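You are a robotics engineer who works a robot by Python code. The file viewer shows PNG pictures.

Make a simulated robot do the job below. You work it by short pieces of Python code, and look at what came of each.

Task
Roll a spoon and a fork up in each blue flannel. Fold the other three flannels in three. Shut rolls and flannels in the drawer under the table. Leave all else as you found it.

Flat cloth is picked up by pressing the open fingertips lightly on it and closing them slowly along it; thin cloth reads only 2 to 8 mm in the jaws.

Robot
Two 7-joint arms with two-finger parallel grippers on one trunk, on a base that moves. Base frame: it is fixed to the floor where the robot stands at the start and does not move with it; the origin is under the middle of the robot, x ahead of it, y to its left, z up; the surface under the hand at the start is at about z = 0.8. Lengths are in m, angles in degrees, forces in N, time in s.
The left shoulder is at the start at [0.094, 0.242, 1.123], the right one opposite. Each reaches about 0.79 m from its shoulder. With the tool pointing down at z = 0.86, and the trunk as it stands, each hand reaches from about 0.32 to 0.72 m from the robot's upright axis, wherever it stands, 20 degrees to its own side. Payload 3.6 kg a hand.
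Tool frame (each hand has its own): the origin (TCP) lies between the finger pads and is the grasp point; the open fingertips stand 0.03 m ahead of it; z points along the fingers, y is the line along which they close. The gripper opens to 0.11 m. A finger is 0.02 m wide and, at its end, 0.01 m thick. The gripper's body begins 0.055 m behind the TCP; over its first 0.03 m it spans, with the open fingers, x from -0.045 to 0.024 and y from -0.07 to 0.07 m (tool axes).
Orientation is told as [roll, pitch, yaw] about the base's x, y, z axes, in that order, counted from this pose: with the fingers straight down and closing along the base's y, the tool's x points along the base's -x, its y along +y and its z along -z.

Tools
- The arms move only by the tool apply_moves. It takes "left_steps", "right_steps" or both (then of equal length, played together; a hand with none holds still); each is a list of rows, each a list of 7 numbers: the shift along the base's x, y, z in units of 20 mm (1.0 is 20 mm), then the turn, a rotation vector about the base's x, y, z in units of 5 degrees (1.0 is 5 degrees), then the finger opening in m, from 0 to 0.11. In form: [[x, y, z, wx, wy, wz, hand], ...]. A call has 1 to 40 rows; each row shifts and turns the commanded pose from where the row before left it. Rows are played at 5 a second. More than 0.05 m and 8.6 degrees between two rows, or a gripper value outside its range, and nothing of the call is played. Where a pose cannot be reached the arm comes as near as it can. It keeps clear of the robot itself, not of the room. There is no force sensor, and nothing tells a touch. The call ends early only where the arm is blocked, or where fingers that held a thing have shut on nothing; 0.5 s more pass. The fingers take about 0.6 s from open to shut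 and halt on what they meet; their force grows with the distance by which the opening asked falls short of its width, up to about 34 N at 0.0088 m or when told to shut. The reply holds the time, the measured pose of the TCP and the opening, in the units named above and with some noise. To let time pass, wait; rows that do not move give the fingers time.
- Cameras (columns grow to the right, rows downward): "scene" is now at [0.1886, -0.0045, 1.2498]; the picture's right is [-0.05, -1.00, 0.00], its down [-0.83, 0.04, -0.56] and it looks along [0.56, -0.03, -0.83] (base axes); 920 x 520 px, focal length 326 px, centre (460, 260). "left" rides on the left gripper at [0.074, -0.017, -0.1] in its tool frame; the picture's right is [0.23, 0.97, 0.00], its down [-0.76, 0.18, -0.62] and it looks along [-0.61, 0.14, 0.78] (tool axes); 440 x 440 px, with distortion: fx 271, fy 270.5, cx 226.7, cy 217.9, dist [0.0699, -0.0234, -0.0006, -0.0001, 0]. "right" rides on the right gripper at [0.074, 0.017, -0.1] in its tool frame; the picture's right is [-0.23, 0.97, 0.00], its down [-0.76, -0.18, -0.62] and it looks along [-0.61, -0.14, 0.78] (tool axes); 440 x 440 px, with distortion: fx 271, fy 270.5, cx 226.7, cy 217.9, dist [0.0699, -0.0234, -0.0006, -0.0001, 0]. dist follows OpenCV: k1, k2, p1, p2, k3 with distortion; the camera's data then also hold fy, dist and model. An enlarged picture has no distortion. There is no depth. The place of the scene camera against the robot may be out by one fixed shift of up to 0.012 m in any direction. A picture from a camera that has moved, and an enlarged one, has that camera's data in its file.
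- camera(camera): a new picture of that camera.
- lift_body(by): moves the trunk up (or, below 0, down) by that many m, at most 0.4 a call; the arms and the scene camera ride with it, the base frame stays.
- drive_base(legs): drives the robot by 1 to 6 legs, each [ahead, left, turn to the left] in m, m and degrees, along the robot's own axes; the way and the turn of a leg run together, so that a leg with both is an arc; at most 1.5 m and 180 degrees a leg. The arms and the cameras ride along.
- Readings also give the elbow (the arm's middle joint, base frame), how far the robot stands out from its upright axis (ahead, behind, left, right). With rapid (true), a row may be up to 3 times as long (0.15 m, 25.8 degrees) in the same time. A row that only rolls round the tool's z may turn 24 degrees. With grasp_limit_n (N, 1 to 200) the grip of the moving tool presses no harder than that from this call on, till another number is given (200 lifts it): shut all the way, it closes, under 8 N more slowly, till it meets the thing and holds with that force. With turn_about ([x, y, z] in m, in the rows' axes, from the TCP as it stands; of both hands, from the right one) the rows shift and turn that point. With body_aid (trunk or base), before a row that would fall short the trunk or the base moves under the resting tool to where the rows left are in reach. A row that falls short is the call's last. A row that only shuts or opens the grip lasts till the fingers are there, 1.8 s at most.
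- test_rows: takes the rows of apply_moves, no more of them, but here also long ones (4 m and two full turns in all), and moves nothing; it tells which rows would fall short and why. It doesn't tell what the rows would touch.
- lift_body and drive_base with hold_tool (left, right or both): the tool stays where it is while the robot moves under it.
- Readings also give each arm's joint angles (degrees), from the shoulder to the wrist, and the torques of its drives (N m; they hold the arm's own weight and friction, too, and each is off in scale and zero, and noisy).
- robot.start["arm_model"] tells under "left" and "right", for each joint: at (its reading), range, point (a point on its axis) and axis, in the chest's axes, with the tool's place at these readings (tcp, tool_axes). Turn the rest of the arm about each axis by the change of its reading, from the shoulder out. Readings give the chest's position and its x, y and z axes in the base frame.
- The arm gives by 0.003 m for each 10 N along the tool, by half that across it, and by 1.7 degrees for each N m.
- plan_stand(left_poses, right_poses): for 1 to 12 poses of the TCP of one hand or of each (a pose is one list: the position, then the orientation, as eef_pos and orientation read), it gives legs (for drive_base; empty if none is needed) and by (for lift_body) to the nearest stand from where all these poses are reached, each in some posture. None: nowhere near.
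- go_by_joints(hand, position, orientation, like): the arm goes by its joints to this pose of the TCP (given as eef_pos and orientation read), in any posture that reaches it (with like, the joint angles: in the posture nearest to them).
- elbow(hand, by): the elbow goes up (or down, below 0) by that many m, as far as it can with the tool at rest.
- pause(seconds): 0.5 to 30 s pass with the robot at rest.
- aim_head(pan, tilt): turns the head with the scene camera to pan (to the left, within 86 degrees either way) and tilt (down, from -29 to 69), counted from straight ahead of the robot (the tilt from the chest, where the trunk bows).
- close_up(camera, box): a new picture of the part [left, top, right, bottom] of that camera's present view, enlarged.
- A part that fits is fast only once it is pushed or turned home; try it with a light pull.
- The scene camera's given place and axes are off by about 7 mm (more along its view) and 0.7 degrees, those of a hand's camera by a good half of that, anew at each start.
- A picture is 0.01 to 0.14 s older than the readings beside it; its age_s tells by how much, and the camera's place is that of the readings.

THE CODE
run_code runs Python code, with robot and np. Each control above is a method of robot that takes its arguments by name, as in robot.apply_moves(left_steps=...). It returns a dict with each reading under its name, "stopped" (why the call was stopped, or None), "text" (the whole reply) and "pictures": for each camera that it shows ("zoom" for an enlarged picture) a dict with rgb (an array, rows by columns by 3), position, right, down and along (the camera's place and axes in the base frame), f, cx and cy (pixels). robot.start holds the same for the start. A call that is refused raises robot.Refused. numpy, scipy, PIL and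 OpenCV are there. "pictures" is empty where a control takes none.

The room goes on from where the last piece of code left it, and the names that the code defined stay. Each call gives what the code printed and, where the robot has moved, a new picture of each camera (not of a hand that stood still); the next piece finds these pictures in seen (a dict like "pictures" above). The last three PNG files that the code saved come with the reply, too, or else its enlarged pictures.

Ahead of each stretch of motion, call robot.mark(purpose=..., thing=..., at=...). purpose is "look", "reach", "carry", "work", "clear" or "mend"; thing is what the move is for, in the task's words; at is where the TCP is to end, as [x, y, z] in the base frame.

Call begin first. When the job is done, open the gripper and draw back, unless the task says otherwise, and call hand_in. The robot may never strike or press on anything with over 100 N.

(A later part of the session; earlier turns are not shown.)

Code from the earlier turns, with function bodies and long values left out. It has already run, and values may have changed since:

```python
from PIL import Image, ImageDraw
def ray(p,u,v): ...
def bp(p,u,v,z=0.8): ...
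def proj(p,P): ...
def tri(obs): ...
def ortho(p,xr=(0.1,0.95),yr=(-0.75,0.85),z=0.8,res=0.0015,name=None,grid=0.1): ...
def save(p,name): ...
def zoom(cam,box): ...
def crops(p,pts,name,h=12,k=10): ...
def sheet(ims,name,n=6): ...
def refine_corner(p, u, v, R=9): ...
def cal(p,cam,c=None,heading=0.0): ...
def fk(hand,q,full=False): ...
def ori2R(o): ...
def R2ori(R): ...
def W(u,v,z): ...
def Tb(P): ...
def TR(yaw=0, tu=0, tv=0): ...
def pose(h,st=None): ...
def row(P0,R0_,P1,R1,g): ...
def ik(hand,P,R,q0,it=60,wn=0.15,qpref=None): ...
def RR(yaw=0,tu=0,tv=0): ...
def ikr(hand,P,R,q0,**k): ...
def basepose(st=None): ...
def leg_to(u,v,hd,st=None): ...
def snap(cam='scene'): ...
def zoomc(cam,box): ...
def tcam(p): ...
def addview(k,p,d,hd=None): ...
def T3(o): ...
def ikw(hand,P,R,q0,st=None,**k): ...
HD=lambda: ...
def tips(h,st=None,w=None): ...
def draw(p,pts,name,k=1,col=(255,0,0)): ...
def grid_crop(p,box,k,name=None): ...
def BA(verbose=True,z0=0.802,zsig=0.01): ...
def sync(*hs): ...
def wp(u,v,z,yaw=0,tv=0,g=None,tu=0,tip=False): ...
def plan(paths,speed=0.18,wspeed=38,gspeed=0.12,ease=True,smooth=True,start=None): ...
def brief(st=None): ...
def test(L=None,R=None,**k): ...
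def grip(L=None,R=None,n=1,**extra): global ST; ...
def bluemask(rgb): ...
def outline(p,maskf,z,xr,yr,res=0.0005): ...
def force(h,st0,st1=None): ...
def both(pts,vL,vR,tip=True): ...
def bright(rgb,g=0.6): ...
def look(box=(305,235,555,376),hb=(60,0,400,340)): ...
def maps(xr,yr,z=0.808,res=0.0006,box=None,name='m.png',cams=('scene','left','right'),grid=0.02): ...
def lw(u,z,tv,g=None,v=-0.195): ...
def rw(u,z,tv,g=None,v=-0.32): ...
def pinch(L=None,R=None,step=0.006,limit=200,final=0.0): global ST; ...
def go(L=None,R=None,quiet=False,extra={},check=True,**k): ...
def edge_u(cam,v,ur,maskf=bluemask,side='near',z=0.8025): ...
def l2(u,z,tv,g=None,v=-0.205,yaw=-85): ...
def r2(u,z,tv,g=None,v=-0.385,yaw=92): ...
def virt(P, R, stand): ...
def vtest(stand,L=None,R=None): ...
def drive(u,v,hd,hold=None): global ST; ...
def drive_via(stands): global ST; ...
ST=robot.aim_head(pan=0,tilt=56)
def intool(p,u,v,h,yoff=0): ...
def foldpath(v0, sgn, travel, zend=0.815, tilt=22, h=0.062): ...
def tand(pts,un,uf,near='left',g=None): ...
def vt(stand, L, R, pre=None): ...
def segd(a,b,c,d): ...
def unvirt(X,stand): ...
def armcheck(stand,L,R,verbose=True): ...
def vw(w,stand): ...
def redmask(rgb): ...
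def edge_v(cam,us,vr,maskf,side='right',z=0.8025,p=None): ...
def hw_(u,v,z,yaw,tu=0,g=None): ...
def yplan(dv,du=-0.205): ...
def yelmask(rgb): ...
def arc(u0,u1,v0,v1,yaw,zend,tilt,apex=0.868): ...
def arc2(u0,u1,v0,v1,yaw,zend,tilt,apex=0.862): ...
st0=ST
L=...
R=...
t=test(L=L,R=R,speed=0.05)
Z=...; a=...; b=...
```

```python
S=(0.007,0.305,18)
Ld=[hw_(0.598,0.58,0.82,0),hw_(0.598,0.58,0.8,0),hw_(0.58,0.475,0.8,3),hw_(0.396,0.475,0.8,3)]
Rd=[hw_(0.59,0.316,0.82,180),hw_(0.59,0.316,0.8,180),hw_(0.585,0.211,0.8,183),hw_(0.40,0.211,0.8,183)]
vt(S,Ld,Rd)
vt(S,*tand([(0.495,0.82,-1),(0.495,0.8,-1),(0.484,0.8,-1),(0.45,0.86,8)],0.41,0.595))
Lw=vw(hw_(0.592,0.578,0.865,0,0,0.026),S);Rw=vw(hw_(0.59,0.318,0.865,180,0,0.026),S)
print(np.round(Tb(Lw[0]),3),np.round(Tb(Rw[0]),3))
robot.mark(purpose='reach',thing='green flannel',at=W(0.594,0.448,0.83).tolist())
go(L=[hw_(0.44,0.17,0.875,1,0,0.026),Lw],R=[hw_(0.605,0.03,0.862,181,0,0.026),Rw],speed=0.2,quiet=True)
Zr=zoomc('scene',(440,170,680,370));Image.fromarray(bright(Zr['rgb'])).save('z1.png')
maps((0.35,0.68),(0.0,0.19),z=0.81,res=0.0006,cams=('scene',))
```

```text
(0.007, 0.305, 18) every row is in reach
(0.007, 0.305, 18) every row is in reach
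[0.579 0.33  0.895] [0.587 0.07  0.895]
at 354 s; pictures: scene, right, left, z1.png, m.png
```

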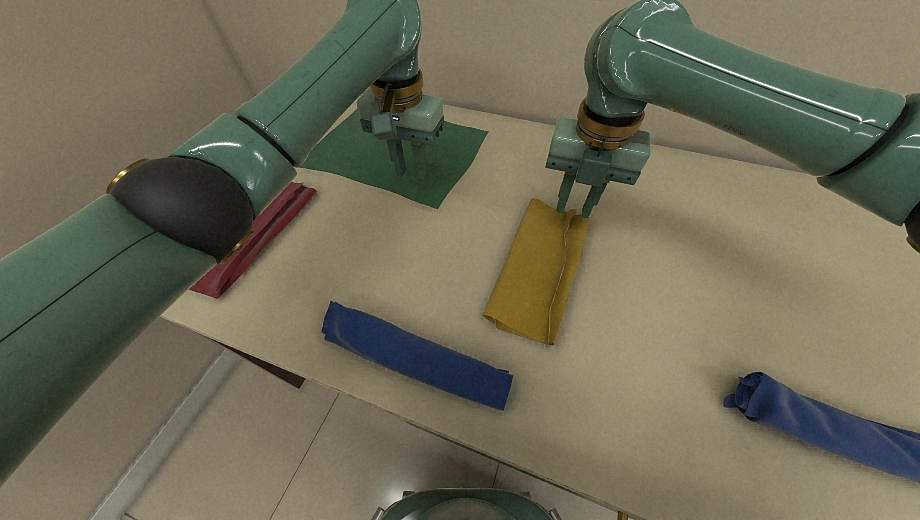

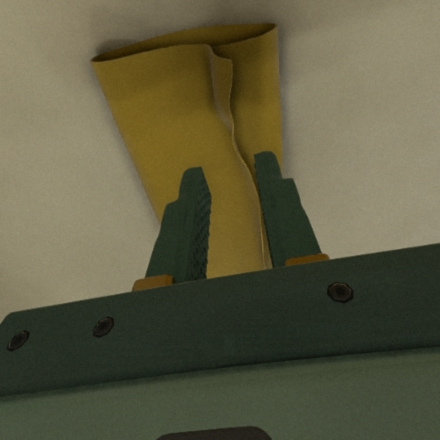

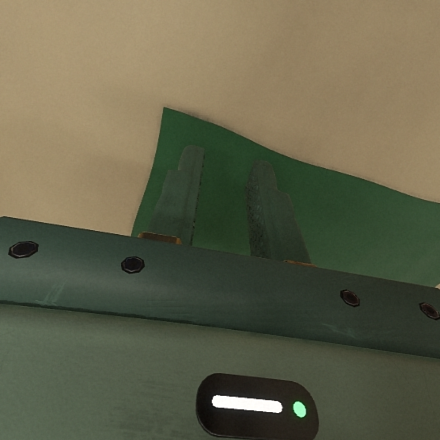

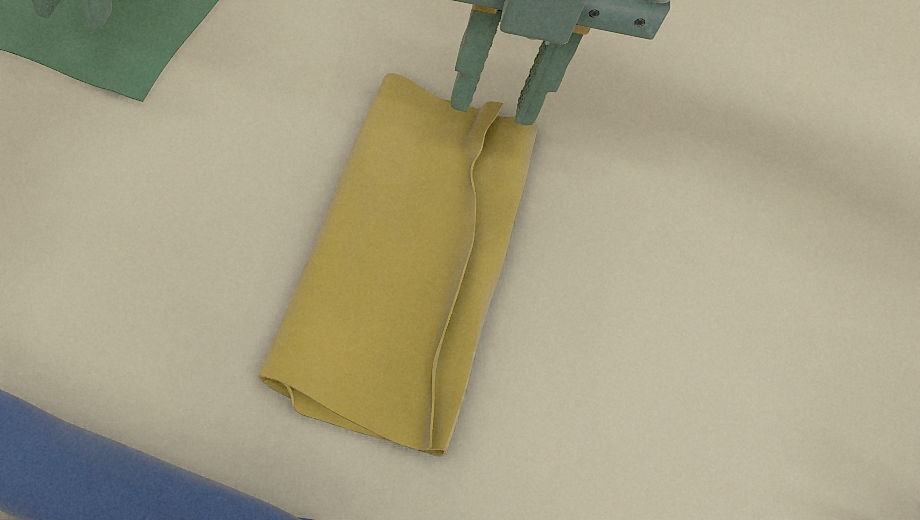

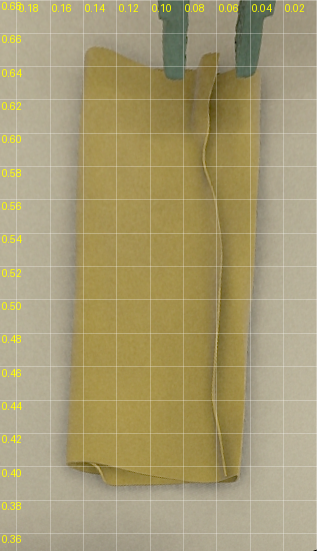

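```python
drive(*S);brief()
def grnmask(rgb):
    a=rgb.astype(np.float32);return (a[...,1]>a[...,0]*1.3+2)&(a[...,1]>a[...,2]*1.15)
maps((0.50,0.87),(0.22,0.68),z=0.8025,res=0.0009,grid=0.02)
```

```text
stopped None base [ 0.012  0.305 17.8  ]
t=355.9 stopped=None
 L tcp[0.5923, 0.5779, 0.8952] err[0.0, 0.0, 0.0]mm 0.0deg w=0.0253 q=[82, 2, -50, 50, 97, -131, 66] tq=[18.26, -2.09, 3.85, 3.93, -0.04, -0.1, -0.12]
 R tcp[0.5911, 0.3169, 0.8955] err[0.0, 0.0, 0.0]mm 0.0deg w=0.0258 q=[88, 32, -76, 89, 118, -118, -67] tq=[14.51, 0.78, 6.96, 1.94, -0.05, 0.05, -0.02]
at 356 s; pictures: scene, right, left, m.png
```

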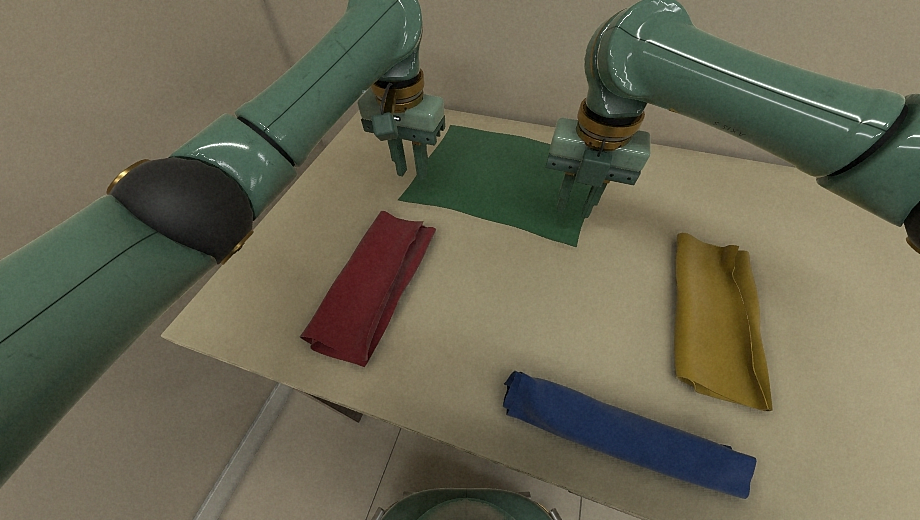

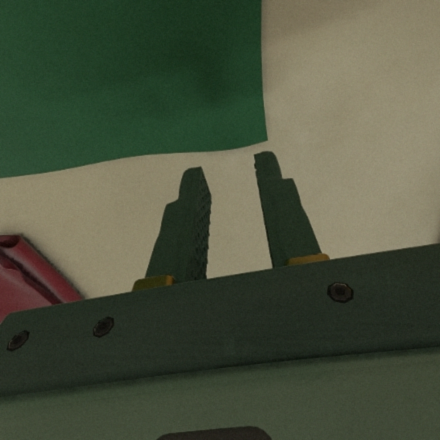

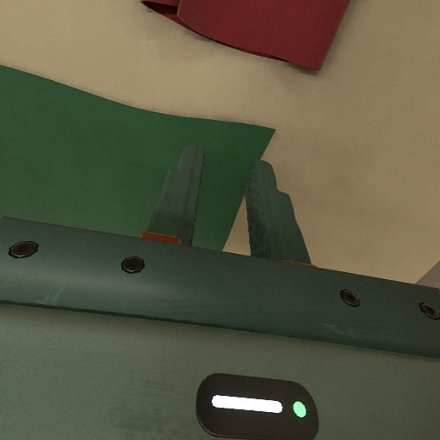

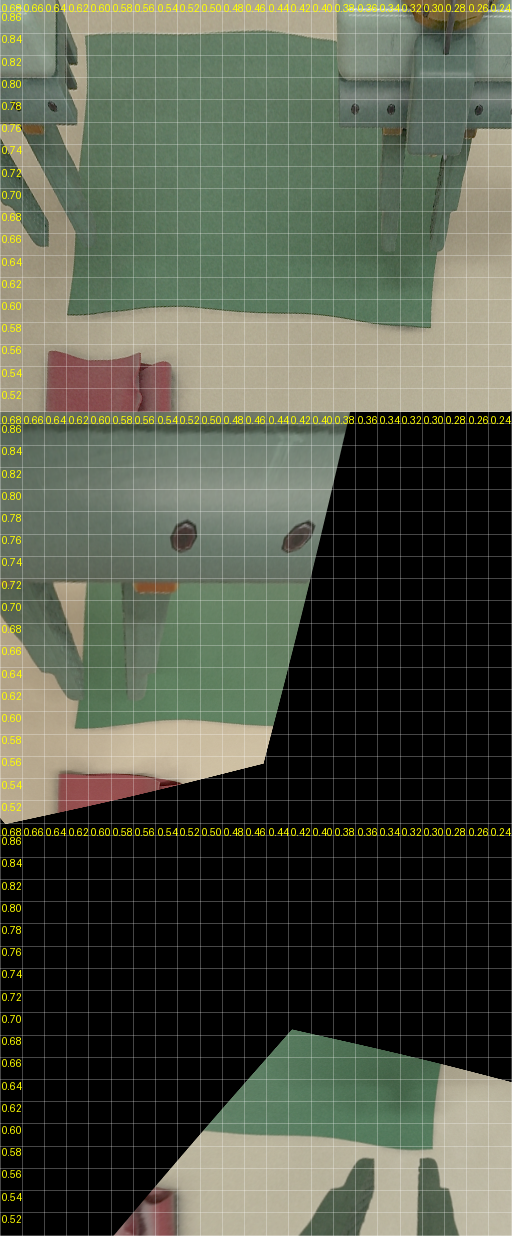

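```python
go(L=[hw_(0.601,0.582,0.815,0,0,0.026)],R=[hw_(0.594,0.320,0.815,180,0,0.026)],speed=0.12,quiet=True)
st0=ST
go(L=[hw_(0.601,0.582,0.8003,0)],R=[hw_(0.594,0.320,0.8003,180)],speed=0.04,quiet=True)
print(force('left',st0),force('right',st0));brief()
robot.mark(purpose='carry',thing='green flannel',at=W(0.40,0.343,0.83).tolist())
go(L=[hw_(0.587,0.474,0.8003,2.5)],R=[hw_(0.592,0.212,0.8003,182.5)],speed=0.07)
```

```text
[-2.2 -0.4  4.2] [ 0.6 -1.   4.2]
t=358.3 stopped=None
 L tcp[0.601, 0.5817, 0.8322] err[-0.0, -0.3, 1.9]mm 0.2deg w=0.0253 q=[80, -1, -52, 40, 85, -116, 52] tq=[16.74, -2.35, 2.9, 3.28, -0.1, 0.0, -0.19]
 R tcp[0.5937, 0.3199, 0.8322] err[-0.3, -0.1, 1.9]mm 0.2deg w=0.0258 q=[80, 30, -75, 85, 108, -112, -74] tq=[13.11, -0.28, 5.19, 1.97, 0.09, 0.16, 0.07]
t=360.5 stopped=None
 L tcp[0.5867, 0.4746, 0.8322] err[-0.3, 0.6, 1.9]mm 0.4deg w=0.0253 q=[77, -9, -54, 46, 85, -119, 68] tq=[14.66, -4.22, 2.77, 4.13, 0.23, -0.02, -0.12]
 R tcp[0.5913, 0.2129, 0.8325] err[-0.7, 0.9, 2.2]mm 0.5deg w=0.0258 q=[76, 48, -72, 97, 108, -110, -83] tq=[11.87, 2.39, 5.54, 1.15, 0.0, -0.21, 0.06]
at 360 s; pictures: scene, right, left
```

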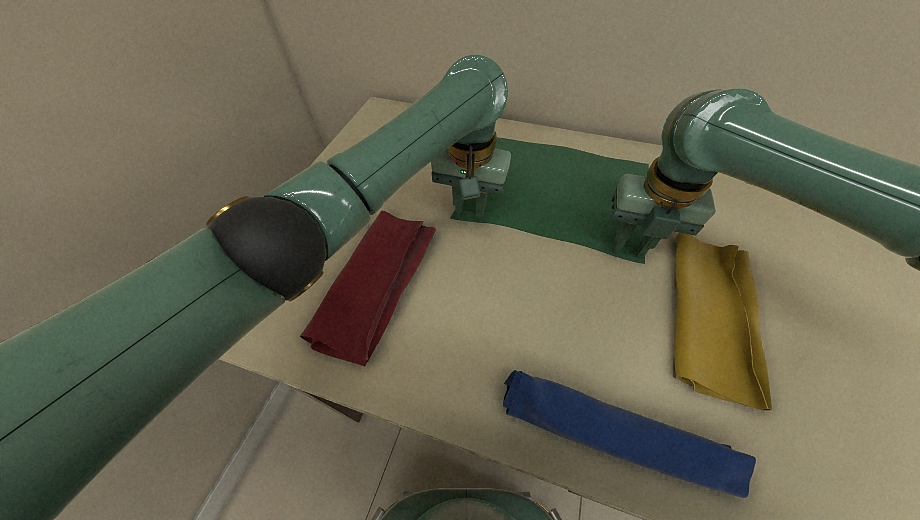

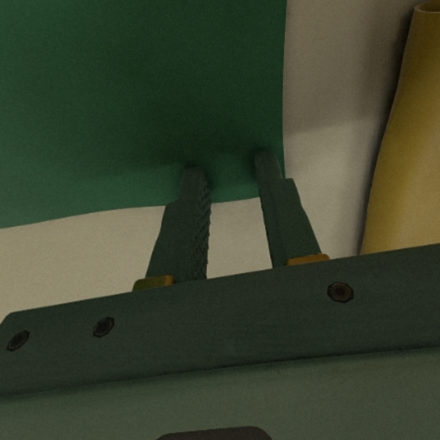

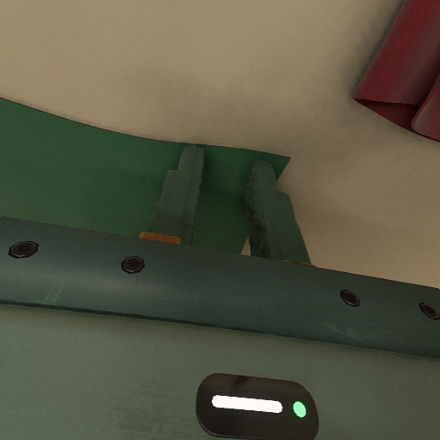

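```python
go(L=[hw_(0.397,0.474,0.8003,2.5)],R=[hw_(0.402,0.212,0.8003,182.5)],speed=0.11,quiet=True)
robot.mark(purpose='reach',thing='green flannel',at=W(0.505,0.492,0.83).tolist())
go(L=[hw_(0.398,0.474,0.828,2),hw_(0.403,0.48,0.835,1),hw_(0.41,0.488,0.833,0,-1),hw_(0.413,0.492,0.824,0,-1)],
   R=[hw_(0.404,0.214,0.828,182),hw_(0.52,0.29,0.855,181),hw_(0.592,0.44,0.845,180),hw_(0.595,0.49,0.824,180,0)],speed=[0.1,0.2,0.2,0.15])
eL=edge_v('left',[0.39,0.405,0.415],(0.47,0.518),grnmask,'left');eR=edge_v('right',[0.59,0.60,0.615],(0.47,0.518),grnmask,'left');print(eL,eR)
maps((0.34,0.67),(0.12,0.56),z=0.8025,res=0.0009,grid=0.02)
```

```text
t=366.1 stopped=None
 L tcp[0.4126, 0.4917, 0.8544] err[-0.4, -0.8, 0.4]mm 0.1deg w=0.0253 q=[68, 19, -65, 108, 116, -139, 112] tq=[13.39, -1.77, 5.99, 3.16, 0.02, -0.08, -0.14]
 R tcp[0.5944, 0.4899, 0.8544] err[-0.6, -0.1, 0.4]mm 0.2deg w=0.0258 q=[87, -3, -75, 46, 104, -111, -79] tq=[16.22, -1.93, 4.41, 2.28, -0.13, 0.08, -0.01]
[0.503, 0.5015, 0.5006] [0.4973, 0.4976, 0.4985]
at 366 s; pictures: scene, right, left, m.png
```

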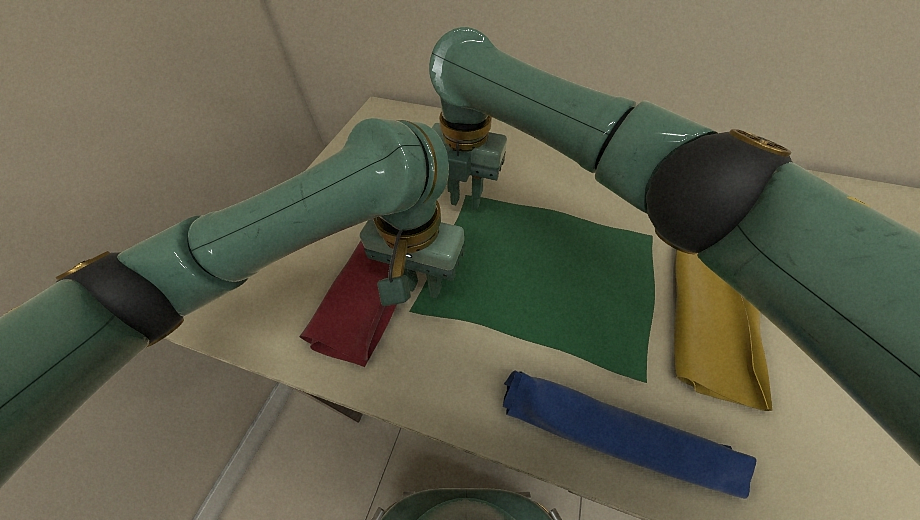

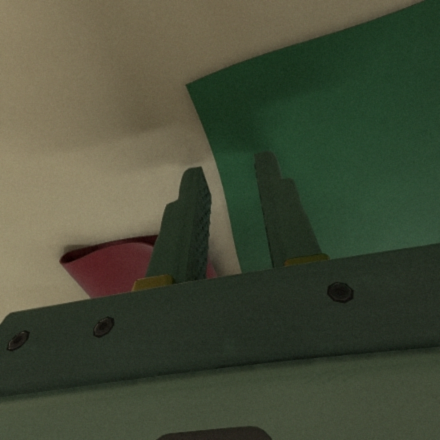

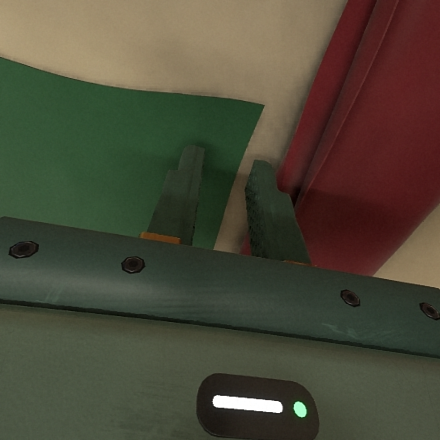

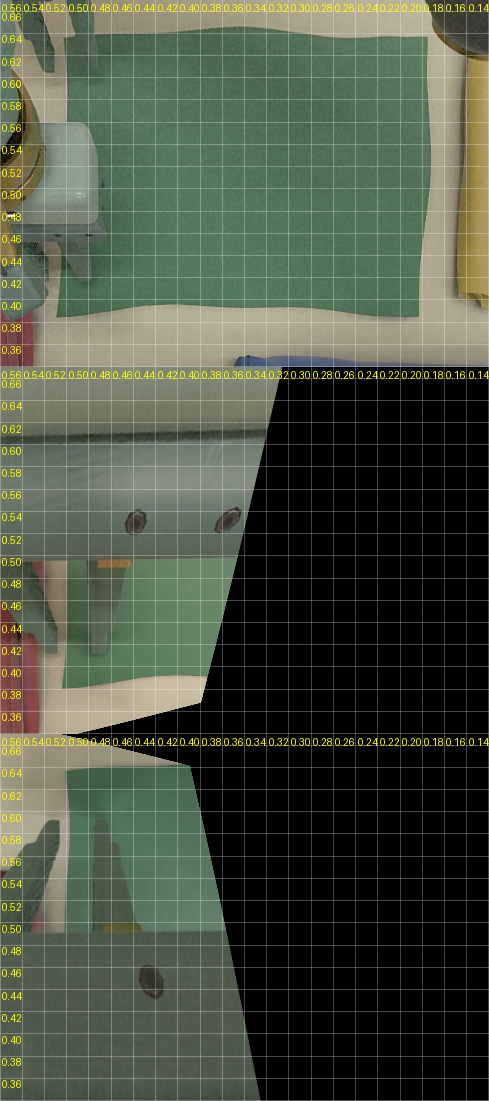

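```python
st0=ST
go(L=[hw_(0.414,0.4905,0.813,0,-1.3,0.026),hw_(0.414,0.4905,0.7993,0,-1.3)],R=[hw_(0.602,0.4868,0.813,180,-0.5,0.026),hw_(0.602,0.4868,0.799,180,-0.5)],speed=0.05,quiet=True)
print(force('left',st0),force('right',st0))
pinch(L=(0,-0.0105,0),R=(0,-0.0105,0))
Z,b,a=look(box=(380,170,700,400),hb=(120,40,340,260))
```

```text
[1.3 0.9 9. ] [1.7 2.  5.4]
t=368.5 stopped=None
 L tcp[0.4131, 0.4806, 0.8324] err[-0.9, -0.1, 3.1]mm 0.2deg w=0.0023 q=[64, 17, -64, 106, 110, -139, 110] tq=[10.39, -2.18, 3.18, 2.35, 0.27, 0.25, -0.1]
 R tcp[0.6012, 0.4774, 0.8321] err[-0.8, 0.9, 3.1]mm 0.3deg w=0.0023 q=[85, -2, -75, 45, 102, -108, -83] tq=[14.31, -1.12, 3.35, 1.26, -0.18, -0.28, -0.02]
at 369 s; pictures: scene, right, left, z1.png, z2.png
```

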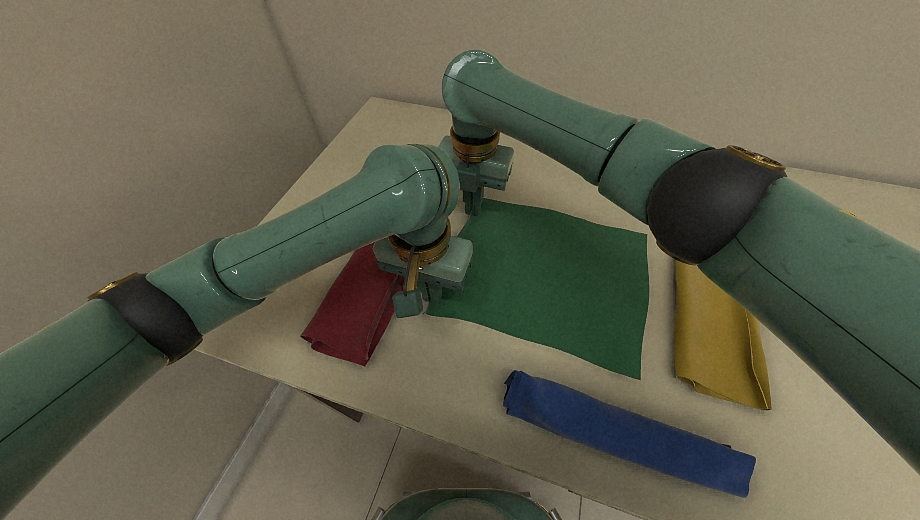

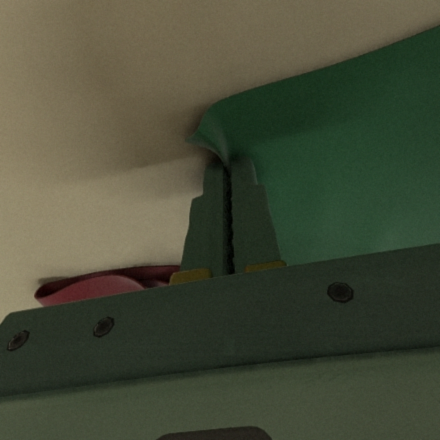

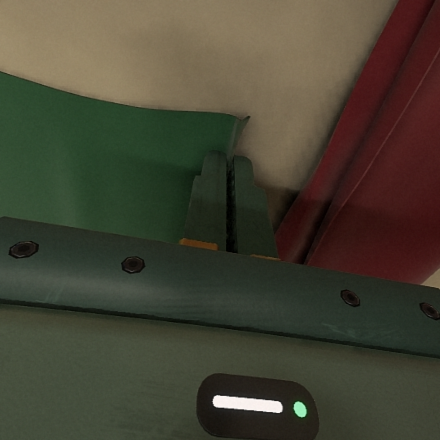

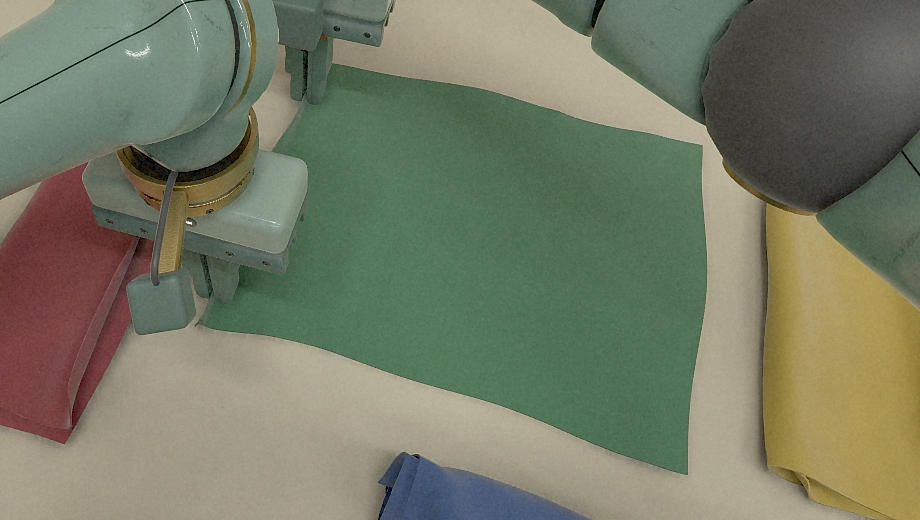

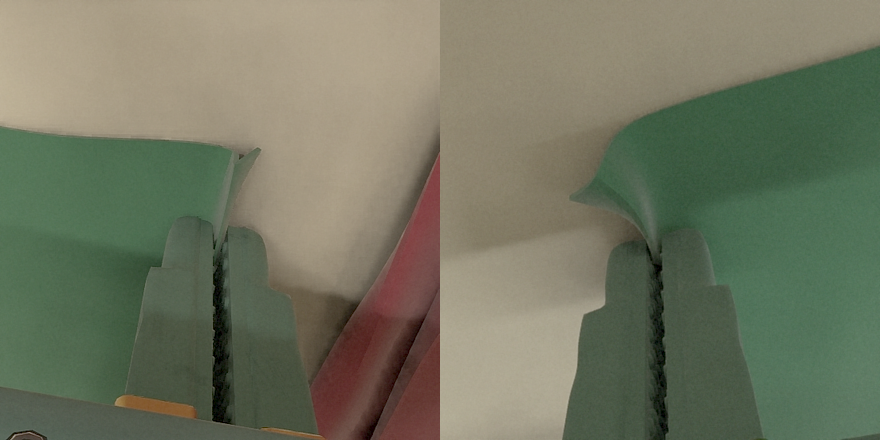

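```python
print([np.round(Tb(bp(Z,*uv,0.8025)),4)[:2] for uv in((688,474),(707,270),(702,145))])
robot.mark(purpose='work',thing='green flannel',at=W(0.51,0.305,0.84).tolist())
go(L=[hw_(0.414,0.472,0.824,0,2),hw_(0.414,0.448,0.85,0,10)],R=[hw_(0.602,0.469,0.824,180,2),hw_(0.602,0.444,0.85,180,10)],speed=0.1,quiet=True)
u0,v0,h0=basepose();drive(u0-0.003,v0-0.078,h0);brief()
L=[hw_(0.415,0.345,0.836,0,25),hw_(0.415,0.326,0.815,0,33)];R=[hw_(0.602,0.340,0.836,180,25),hw_(0.602,0.321,0.815,180,33)]
t=test(L=L,R=R,speed=0.08)
if 'every row is in reach' in t: go(L=L,R=R,speed=0.08)
Z,b,a=look(box=(380,170,700,400))
```

```text
[array([0.387, 0.19 ]), array([0.528, 0.18 ]), array([0.638, 0.184])]
stopped None base [ 0.008  0.226 17.9  ]
t=371.4 stopped=None
 L tcp[0.4106, 0.3643, 0.8799] err[0.0, 0.0, 0.0]mm 0.0deg w=0.0023 q=[84, 9, -81, 103, 124, -140, 126] tq=[14.26, -2.58, 6.56, 1.54, -0.02, -0.25, -0.13]
 R tcp[0.5989, 0.3601, 0.8805] err[0.0, 0.0, 0.0]mm 0.0deg w=0.0023 q=[84, 14, -70, 70, 106, -108, -77] tq=[15.78, -0.46, 6.08, 3.1, -0.04, 0.21, -0.01]
6 rows: every row is in reach
t=372.9 stopped=None
 L tcp[0.4148, 0.3104, 0.8409] err[-0.2, 0.8, 0.7]mm 0.4deg w=0.0023 q=[93, -14, -104, 81, 131, -141, 133] tq=[12.8, -1.94, 6.64, 0.69, -0.19, -0.36, -0.23]
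 R tcp[0.6019, 0.3052, 0.8405] err[-0.1, 0.6, 0.3]mm 0.1deg w=0.0023 q=[66, 31, -56, 86, 99, -84, -97] tq=[13.94, 1.03, 6.15, 3.8, 0.19, 0.43, 0.0]
at 373 s; pictures: scene, right, left, z1.png, z2.png
```

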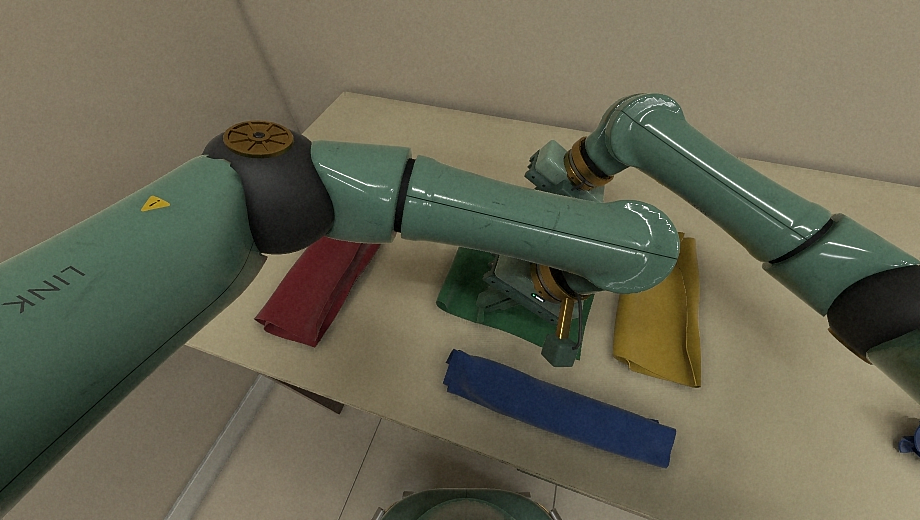

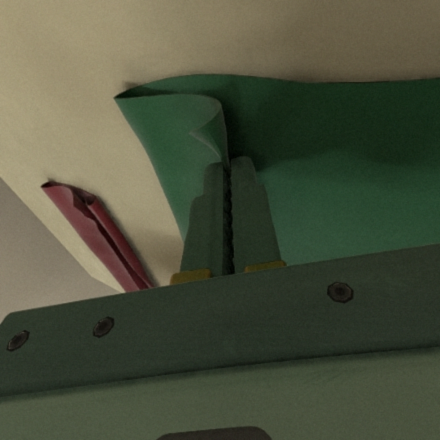

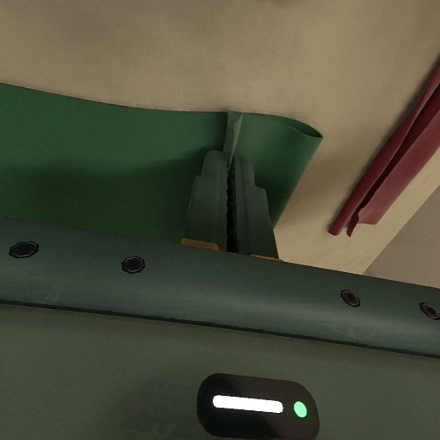

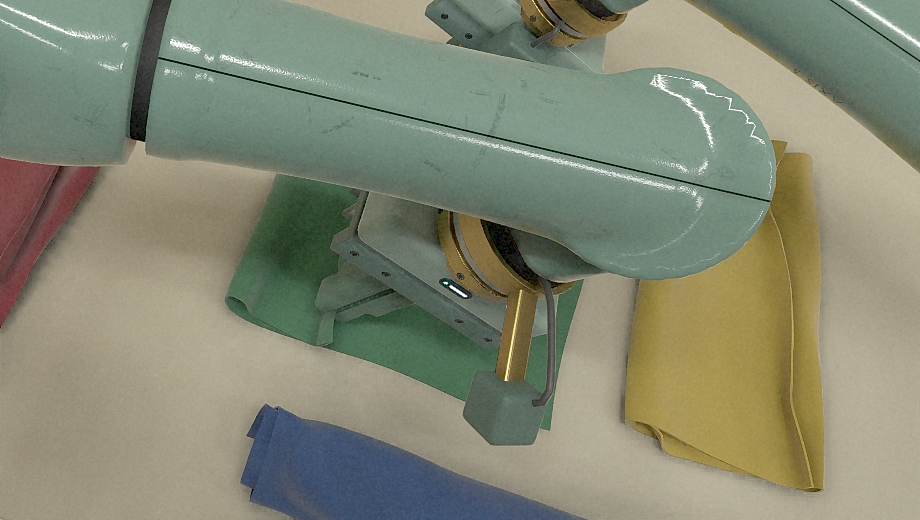

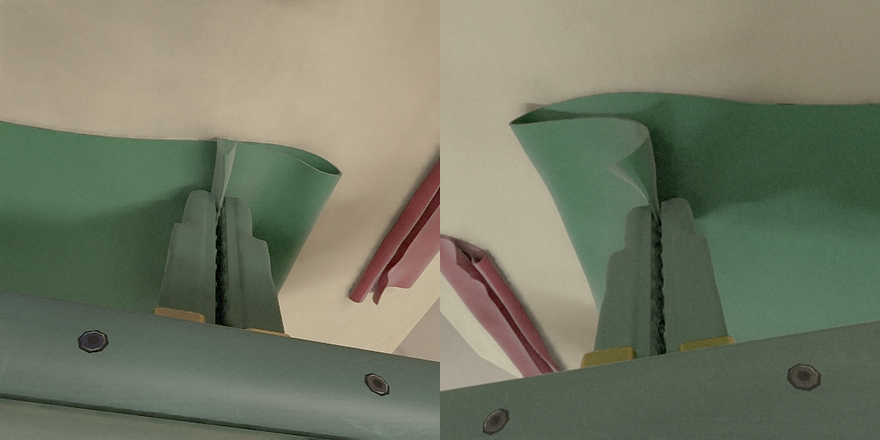

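```python
print('fold',np.round(Tb(bp(Z,226,303,0.805)),4),np.round(Tb(bp(b,341,173,0.805)),4),np.round(Tb(bp(a,510-440,124,0.806)),4))
robot.mark(purpose='clear',thing='green flannel',at=W(0.51,0.28,0.841).tolist())
grip(L=0.016,R=0.018)
go(L=[hw_(0.413,0.315,0.811,0,14,0.02),hw_(0.408,0.283,0.8095,0,4,0.02)],R=[hw_(0.604,0.311,0.811,180,14,0.022),hw_(0.611,0.278,0.8095,180,4,0.022)],speed=0.06,quiet=True)
robot.mark(purpose='reach',thing='green flannel',at=W(0.51,0.192,0.83).tolist())
go(L=[hw_(0.412,0.24,0.83,0,2,0.026),hw_(0.416,0.195,0.822,0,1.3,0.026)],R=[hw_(0.608,0.235,0.83,180,2,0.026),hw_(0.604,0.191,0.822,180,1.3,0.026)],speed=0.12)
eL=edge_v('left',[0.395,0.405,0.416],(0.16,0.22),grnmask);eR=edge_v('right',[0.595,0.605,0.62],(0.16,0.22),grnmask);print(eL,eR)
maps((0.35,0.67),(0.14,0.44),z=0.805,res=0.0007)
```

```text
fold [0.404 0.397 0.805] [0.405 0.415 0.805] [0.641 0.402 0.806]
t=378.0 stopped=None
 L tcp[0.4145, 0.3102, 0.8404] err[-0.5, 0.5, 0.2]mm 0.3deg w=0.0163 q=[93, -14, -104, 81, 131, -141, 133] tq=[13.06, -2.16, 6.42, 0.59, -0.08, -0.38, -0.14]
 R tcp[0.6025, 0.3052, 0.8396] err[0.5, 0.6, -0.6]mm 0.1deg w=0.0184 q=[66, 31, -56, 85, 99, -84, -98] tq=[14.07, 1.3, 6.14, 3.48, 0.23, 0.43, 0.0]
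t=381.1 stopped=None
 L tcp[0.4162, 0.195, 0.8515] err[0.2, 0.6, -0.5]mm 0.1deg w=0.0244 q=[77, -16, -81, 80, 108, -127, 119] tq=[12.01, -5.02, 6.09, 3.09, -0.06, 0.0, -0.18]
 R tcp[0.6037, 0.1909, 0.8516] err[-0.3, 0.6, -0.4]mm 0.4deg w=0.0253 q=[79, 38, -70, 89, 110, -114, -78] tq=[14.45, 0.9, 6.33, 1.81, 0.05, -0.08, 0.03]
[0.1834, 0.1831, 0.1834] [0.1777, 0.1783, 0.178]
at 381 s; pictures: scene, right, left, m.png
```

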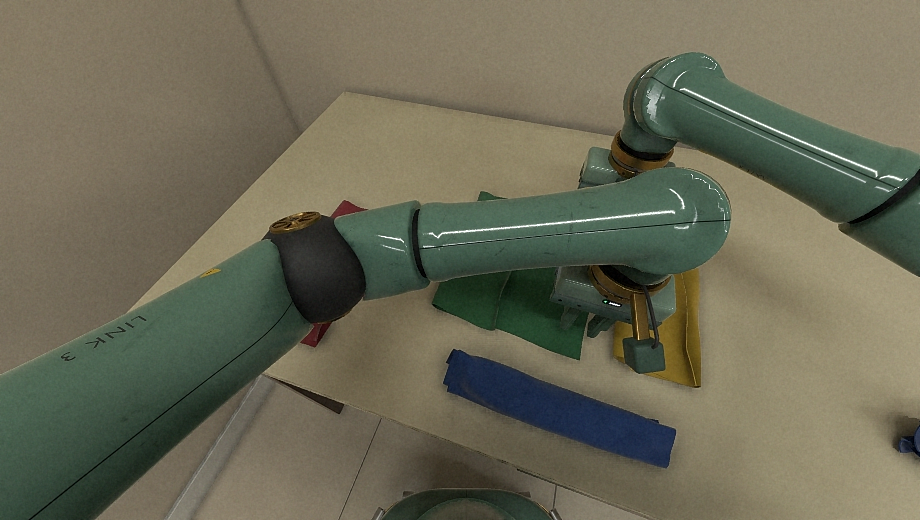

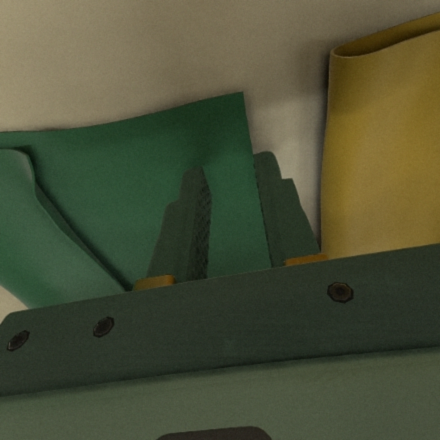

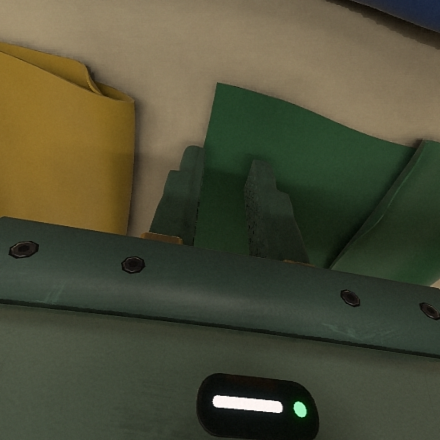

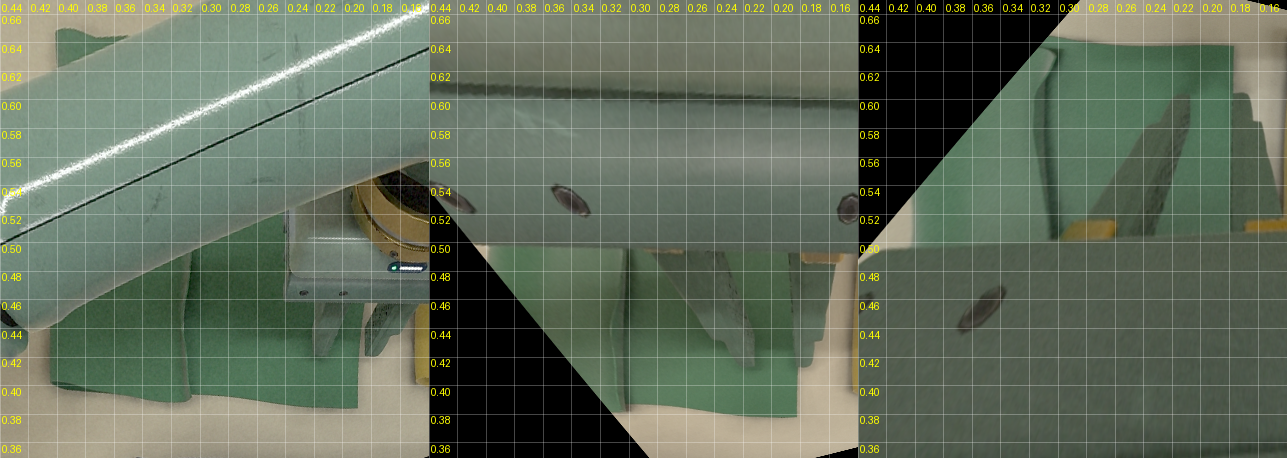

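```python
st0=ST
go(L=[hw_(0.414,0.1936,0.813,0,1.3,0.026),hw_(0.414,0.1936,0.7993,0,1.3)],R=[hw_(0.604,0.1886,0.813,180,1.2,0.026),hw_(0.604,0.1886,0.799,180,1.2)],speed=0.05,quiet=True)
print(force('left',st0),force('right',st0))
pinch(L=(0,0.0105,0),R=(0,0.0105,0))
Z,b,a=look(box=(380,170,700,400),hb=(120,40,340,260))
```

```text
[ 0.5 -0.2 11.7] [-0.3 -0.4  4.7]
t=383.7 stopped=None
 L tcp[0.414, 0.202, 0.8331] err[-0.0, -1.4, 3.8]mm 0.6deg w=0.0 q=[74, -14, -82, 81, 104, -125, 117] tq=[10.11, -3.19, 3.49, 1.82, 0.24, -0.33, -0.14]
 R tcp[0.6036, 0.1988, 0.8318] err[-0.4, 0.4, 2.8]mm 0.2deg w=0.0021 q=[77, 36, -70, 87, 107, -112, -79] tq=[12.27, 0.51, 4.79, 1.54, -0.2, 0.09, 0.08]
at 384 s; pictures: scene, right, left, z1.png, z2.png
```

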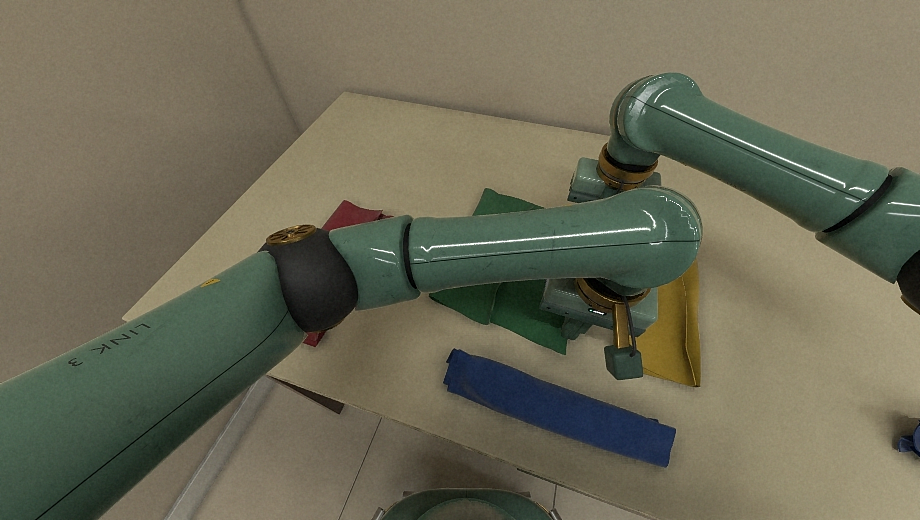

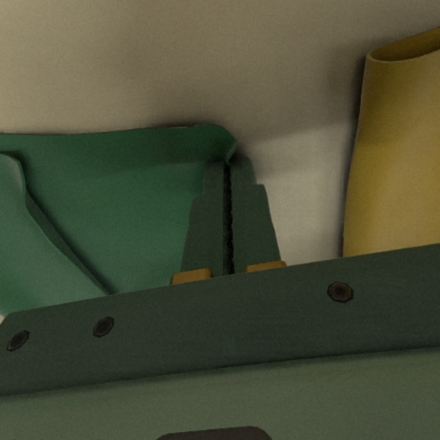

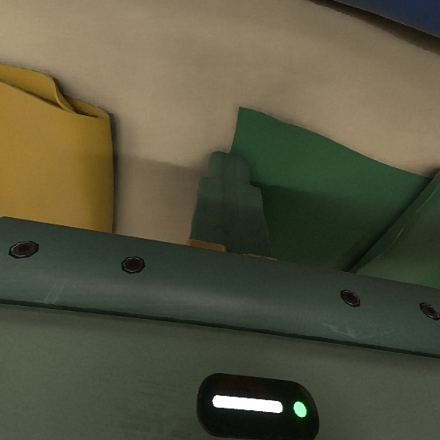

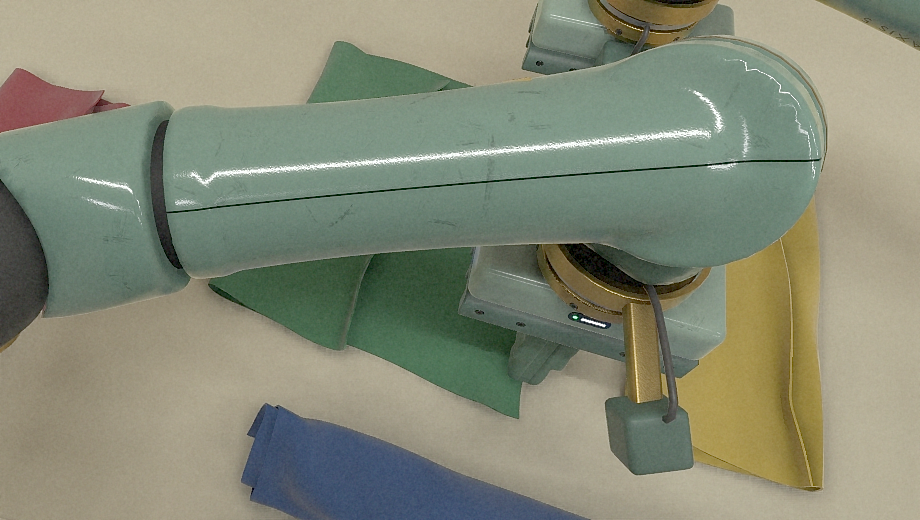

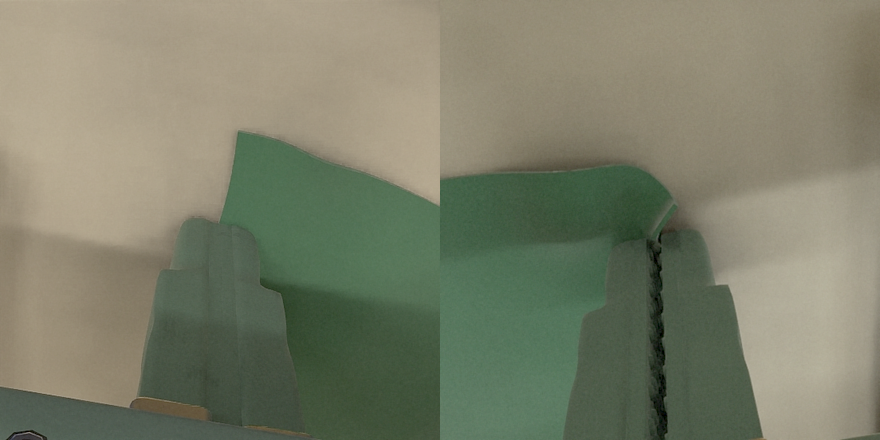

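```python
robot.mark(purpose='mend',thing='green flannel',at=W(0.416,0.213,0.845).tolist())
go(L=[hw_(0.414,0.205,0.811,0,1,0.012),hw_(0.416,0.213,0.816,0,0.3,0.026)],speed=0.06)
eL=edge_v('left',[0.395,0.405,0.416,0.43],(0.16,0.24),grnmask);print(eL)
maps((0.35,0.69),(0.14,0.46),z=0.805,res=0.0007)
```

```text
t=384.8 stopped=None
 L tcp[0.4163, 0.2131, 0.8465] err[0.3, 0.3, 0.5]mm 0.2deg w=0.026 q=[76, -13, -80, 83, 107, -127, 118] tq=[12.34, -5.54, 6.26, 2.8, 0.07, -0.1, -0.17]
 R tcp[0.6041, 0.1992, 0.8318] err[0.1, 0.7, 2.8]mm 0.3deg w=0.0021 q=[77, 36, -70, 87, 107, -112, -79] tq=[11.78, 0.83, 5.45, 1.45, -0.17, 0.05, -0.01]
[0.1923, 0.192, 0.1995, 0.2013]
at 385 s; pictures: scene, left, m.png
```

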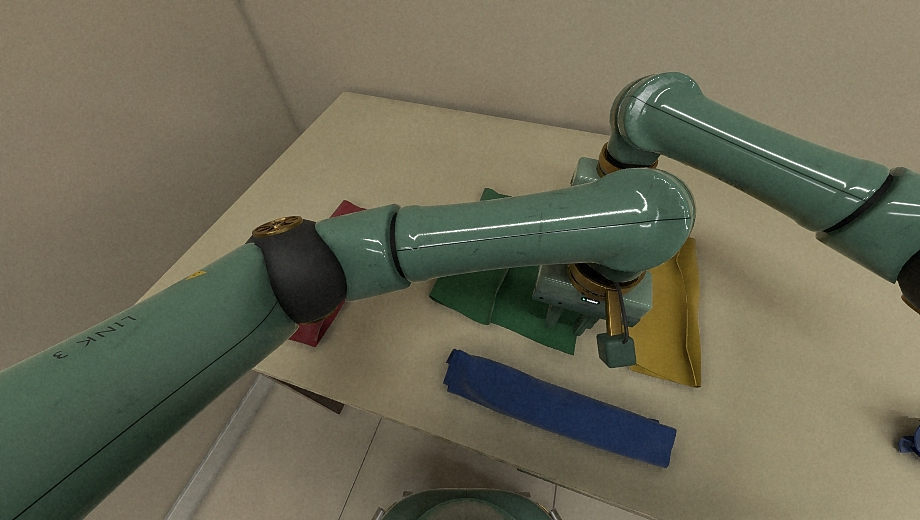

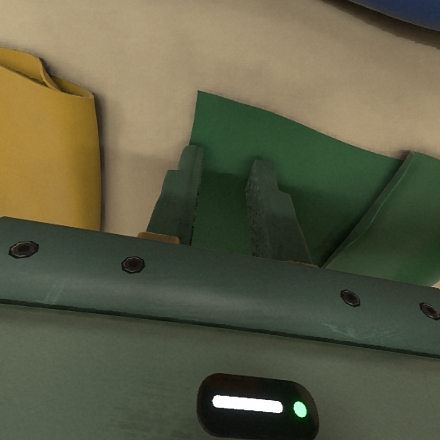

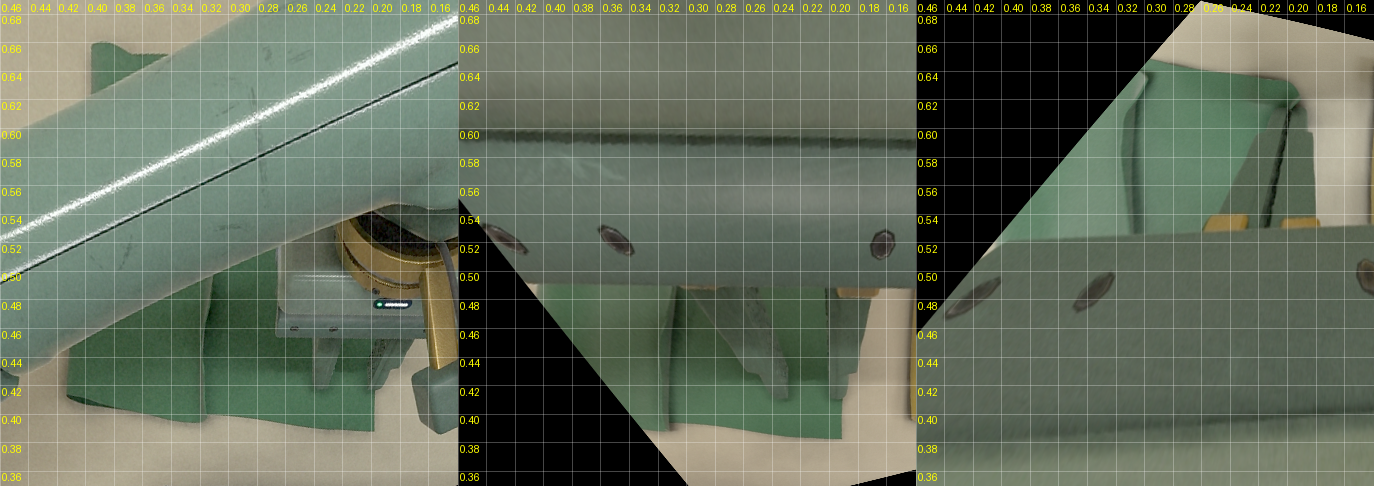

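```python
st0=ST
go(L=[hw_(0.417,0.2028,0.811,0,0.3),hw_(0.417,0.2028,0.7995,0,0.3)],speed=0.05,quiet=True)
print(force('left',st0))
pinch(L=(0,0.0105,0))
Z,b,a=look(box=(380,170,700,400),hb=(120,40,340,260))
```

```text
[0.4 0.  8.7]
t=387.3 stopped=None
 L tcp[0.4171, 0.2127, 0.8329] err[0.1, -0.5, 3.4]mm 0.2deg w=0.0023 q=[74, -13, -81, 82, 104, -125, 116] tq=[10.46, -3.94, 3.43, 1.83, 0.03, -0.27, -0.11]
 R tcp[0.604, 0.1991, 0.8318] err[-0.0, 0.6, 2.8]mm 0.3deg w=0.0021 q=[77, 36, -70, 87, 107, -112, -79] tq=[11.89, 1.11, 5.2, 1.61, -0.01, -0.02, 0.01]
at 387 s; pictures: scene, left, z1.png, z2.png
```

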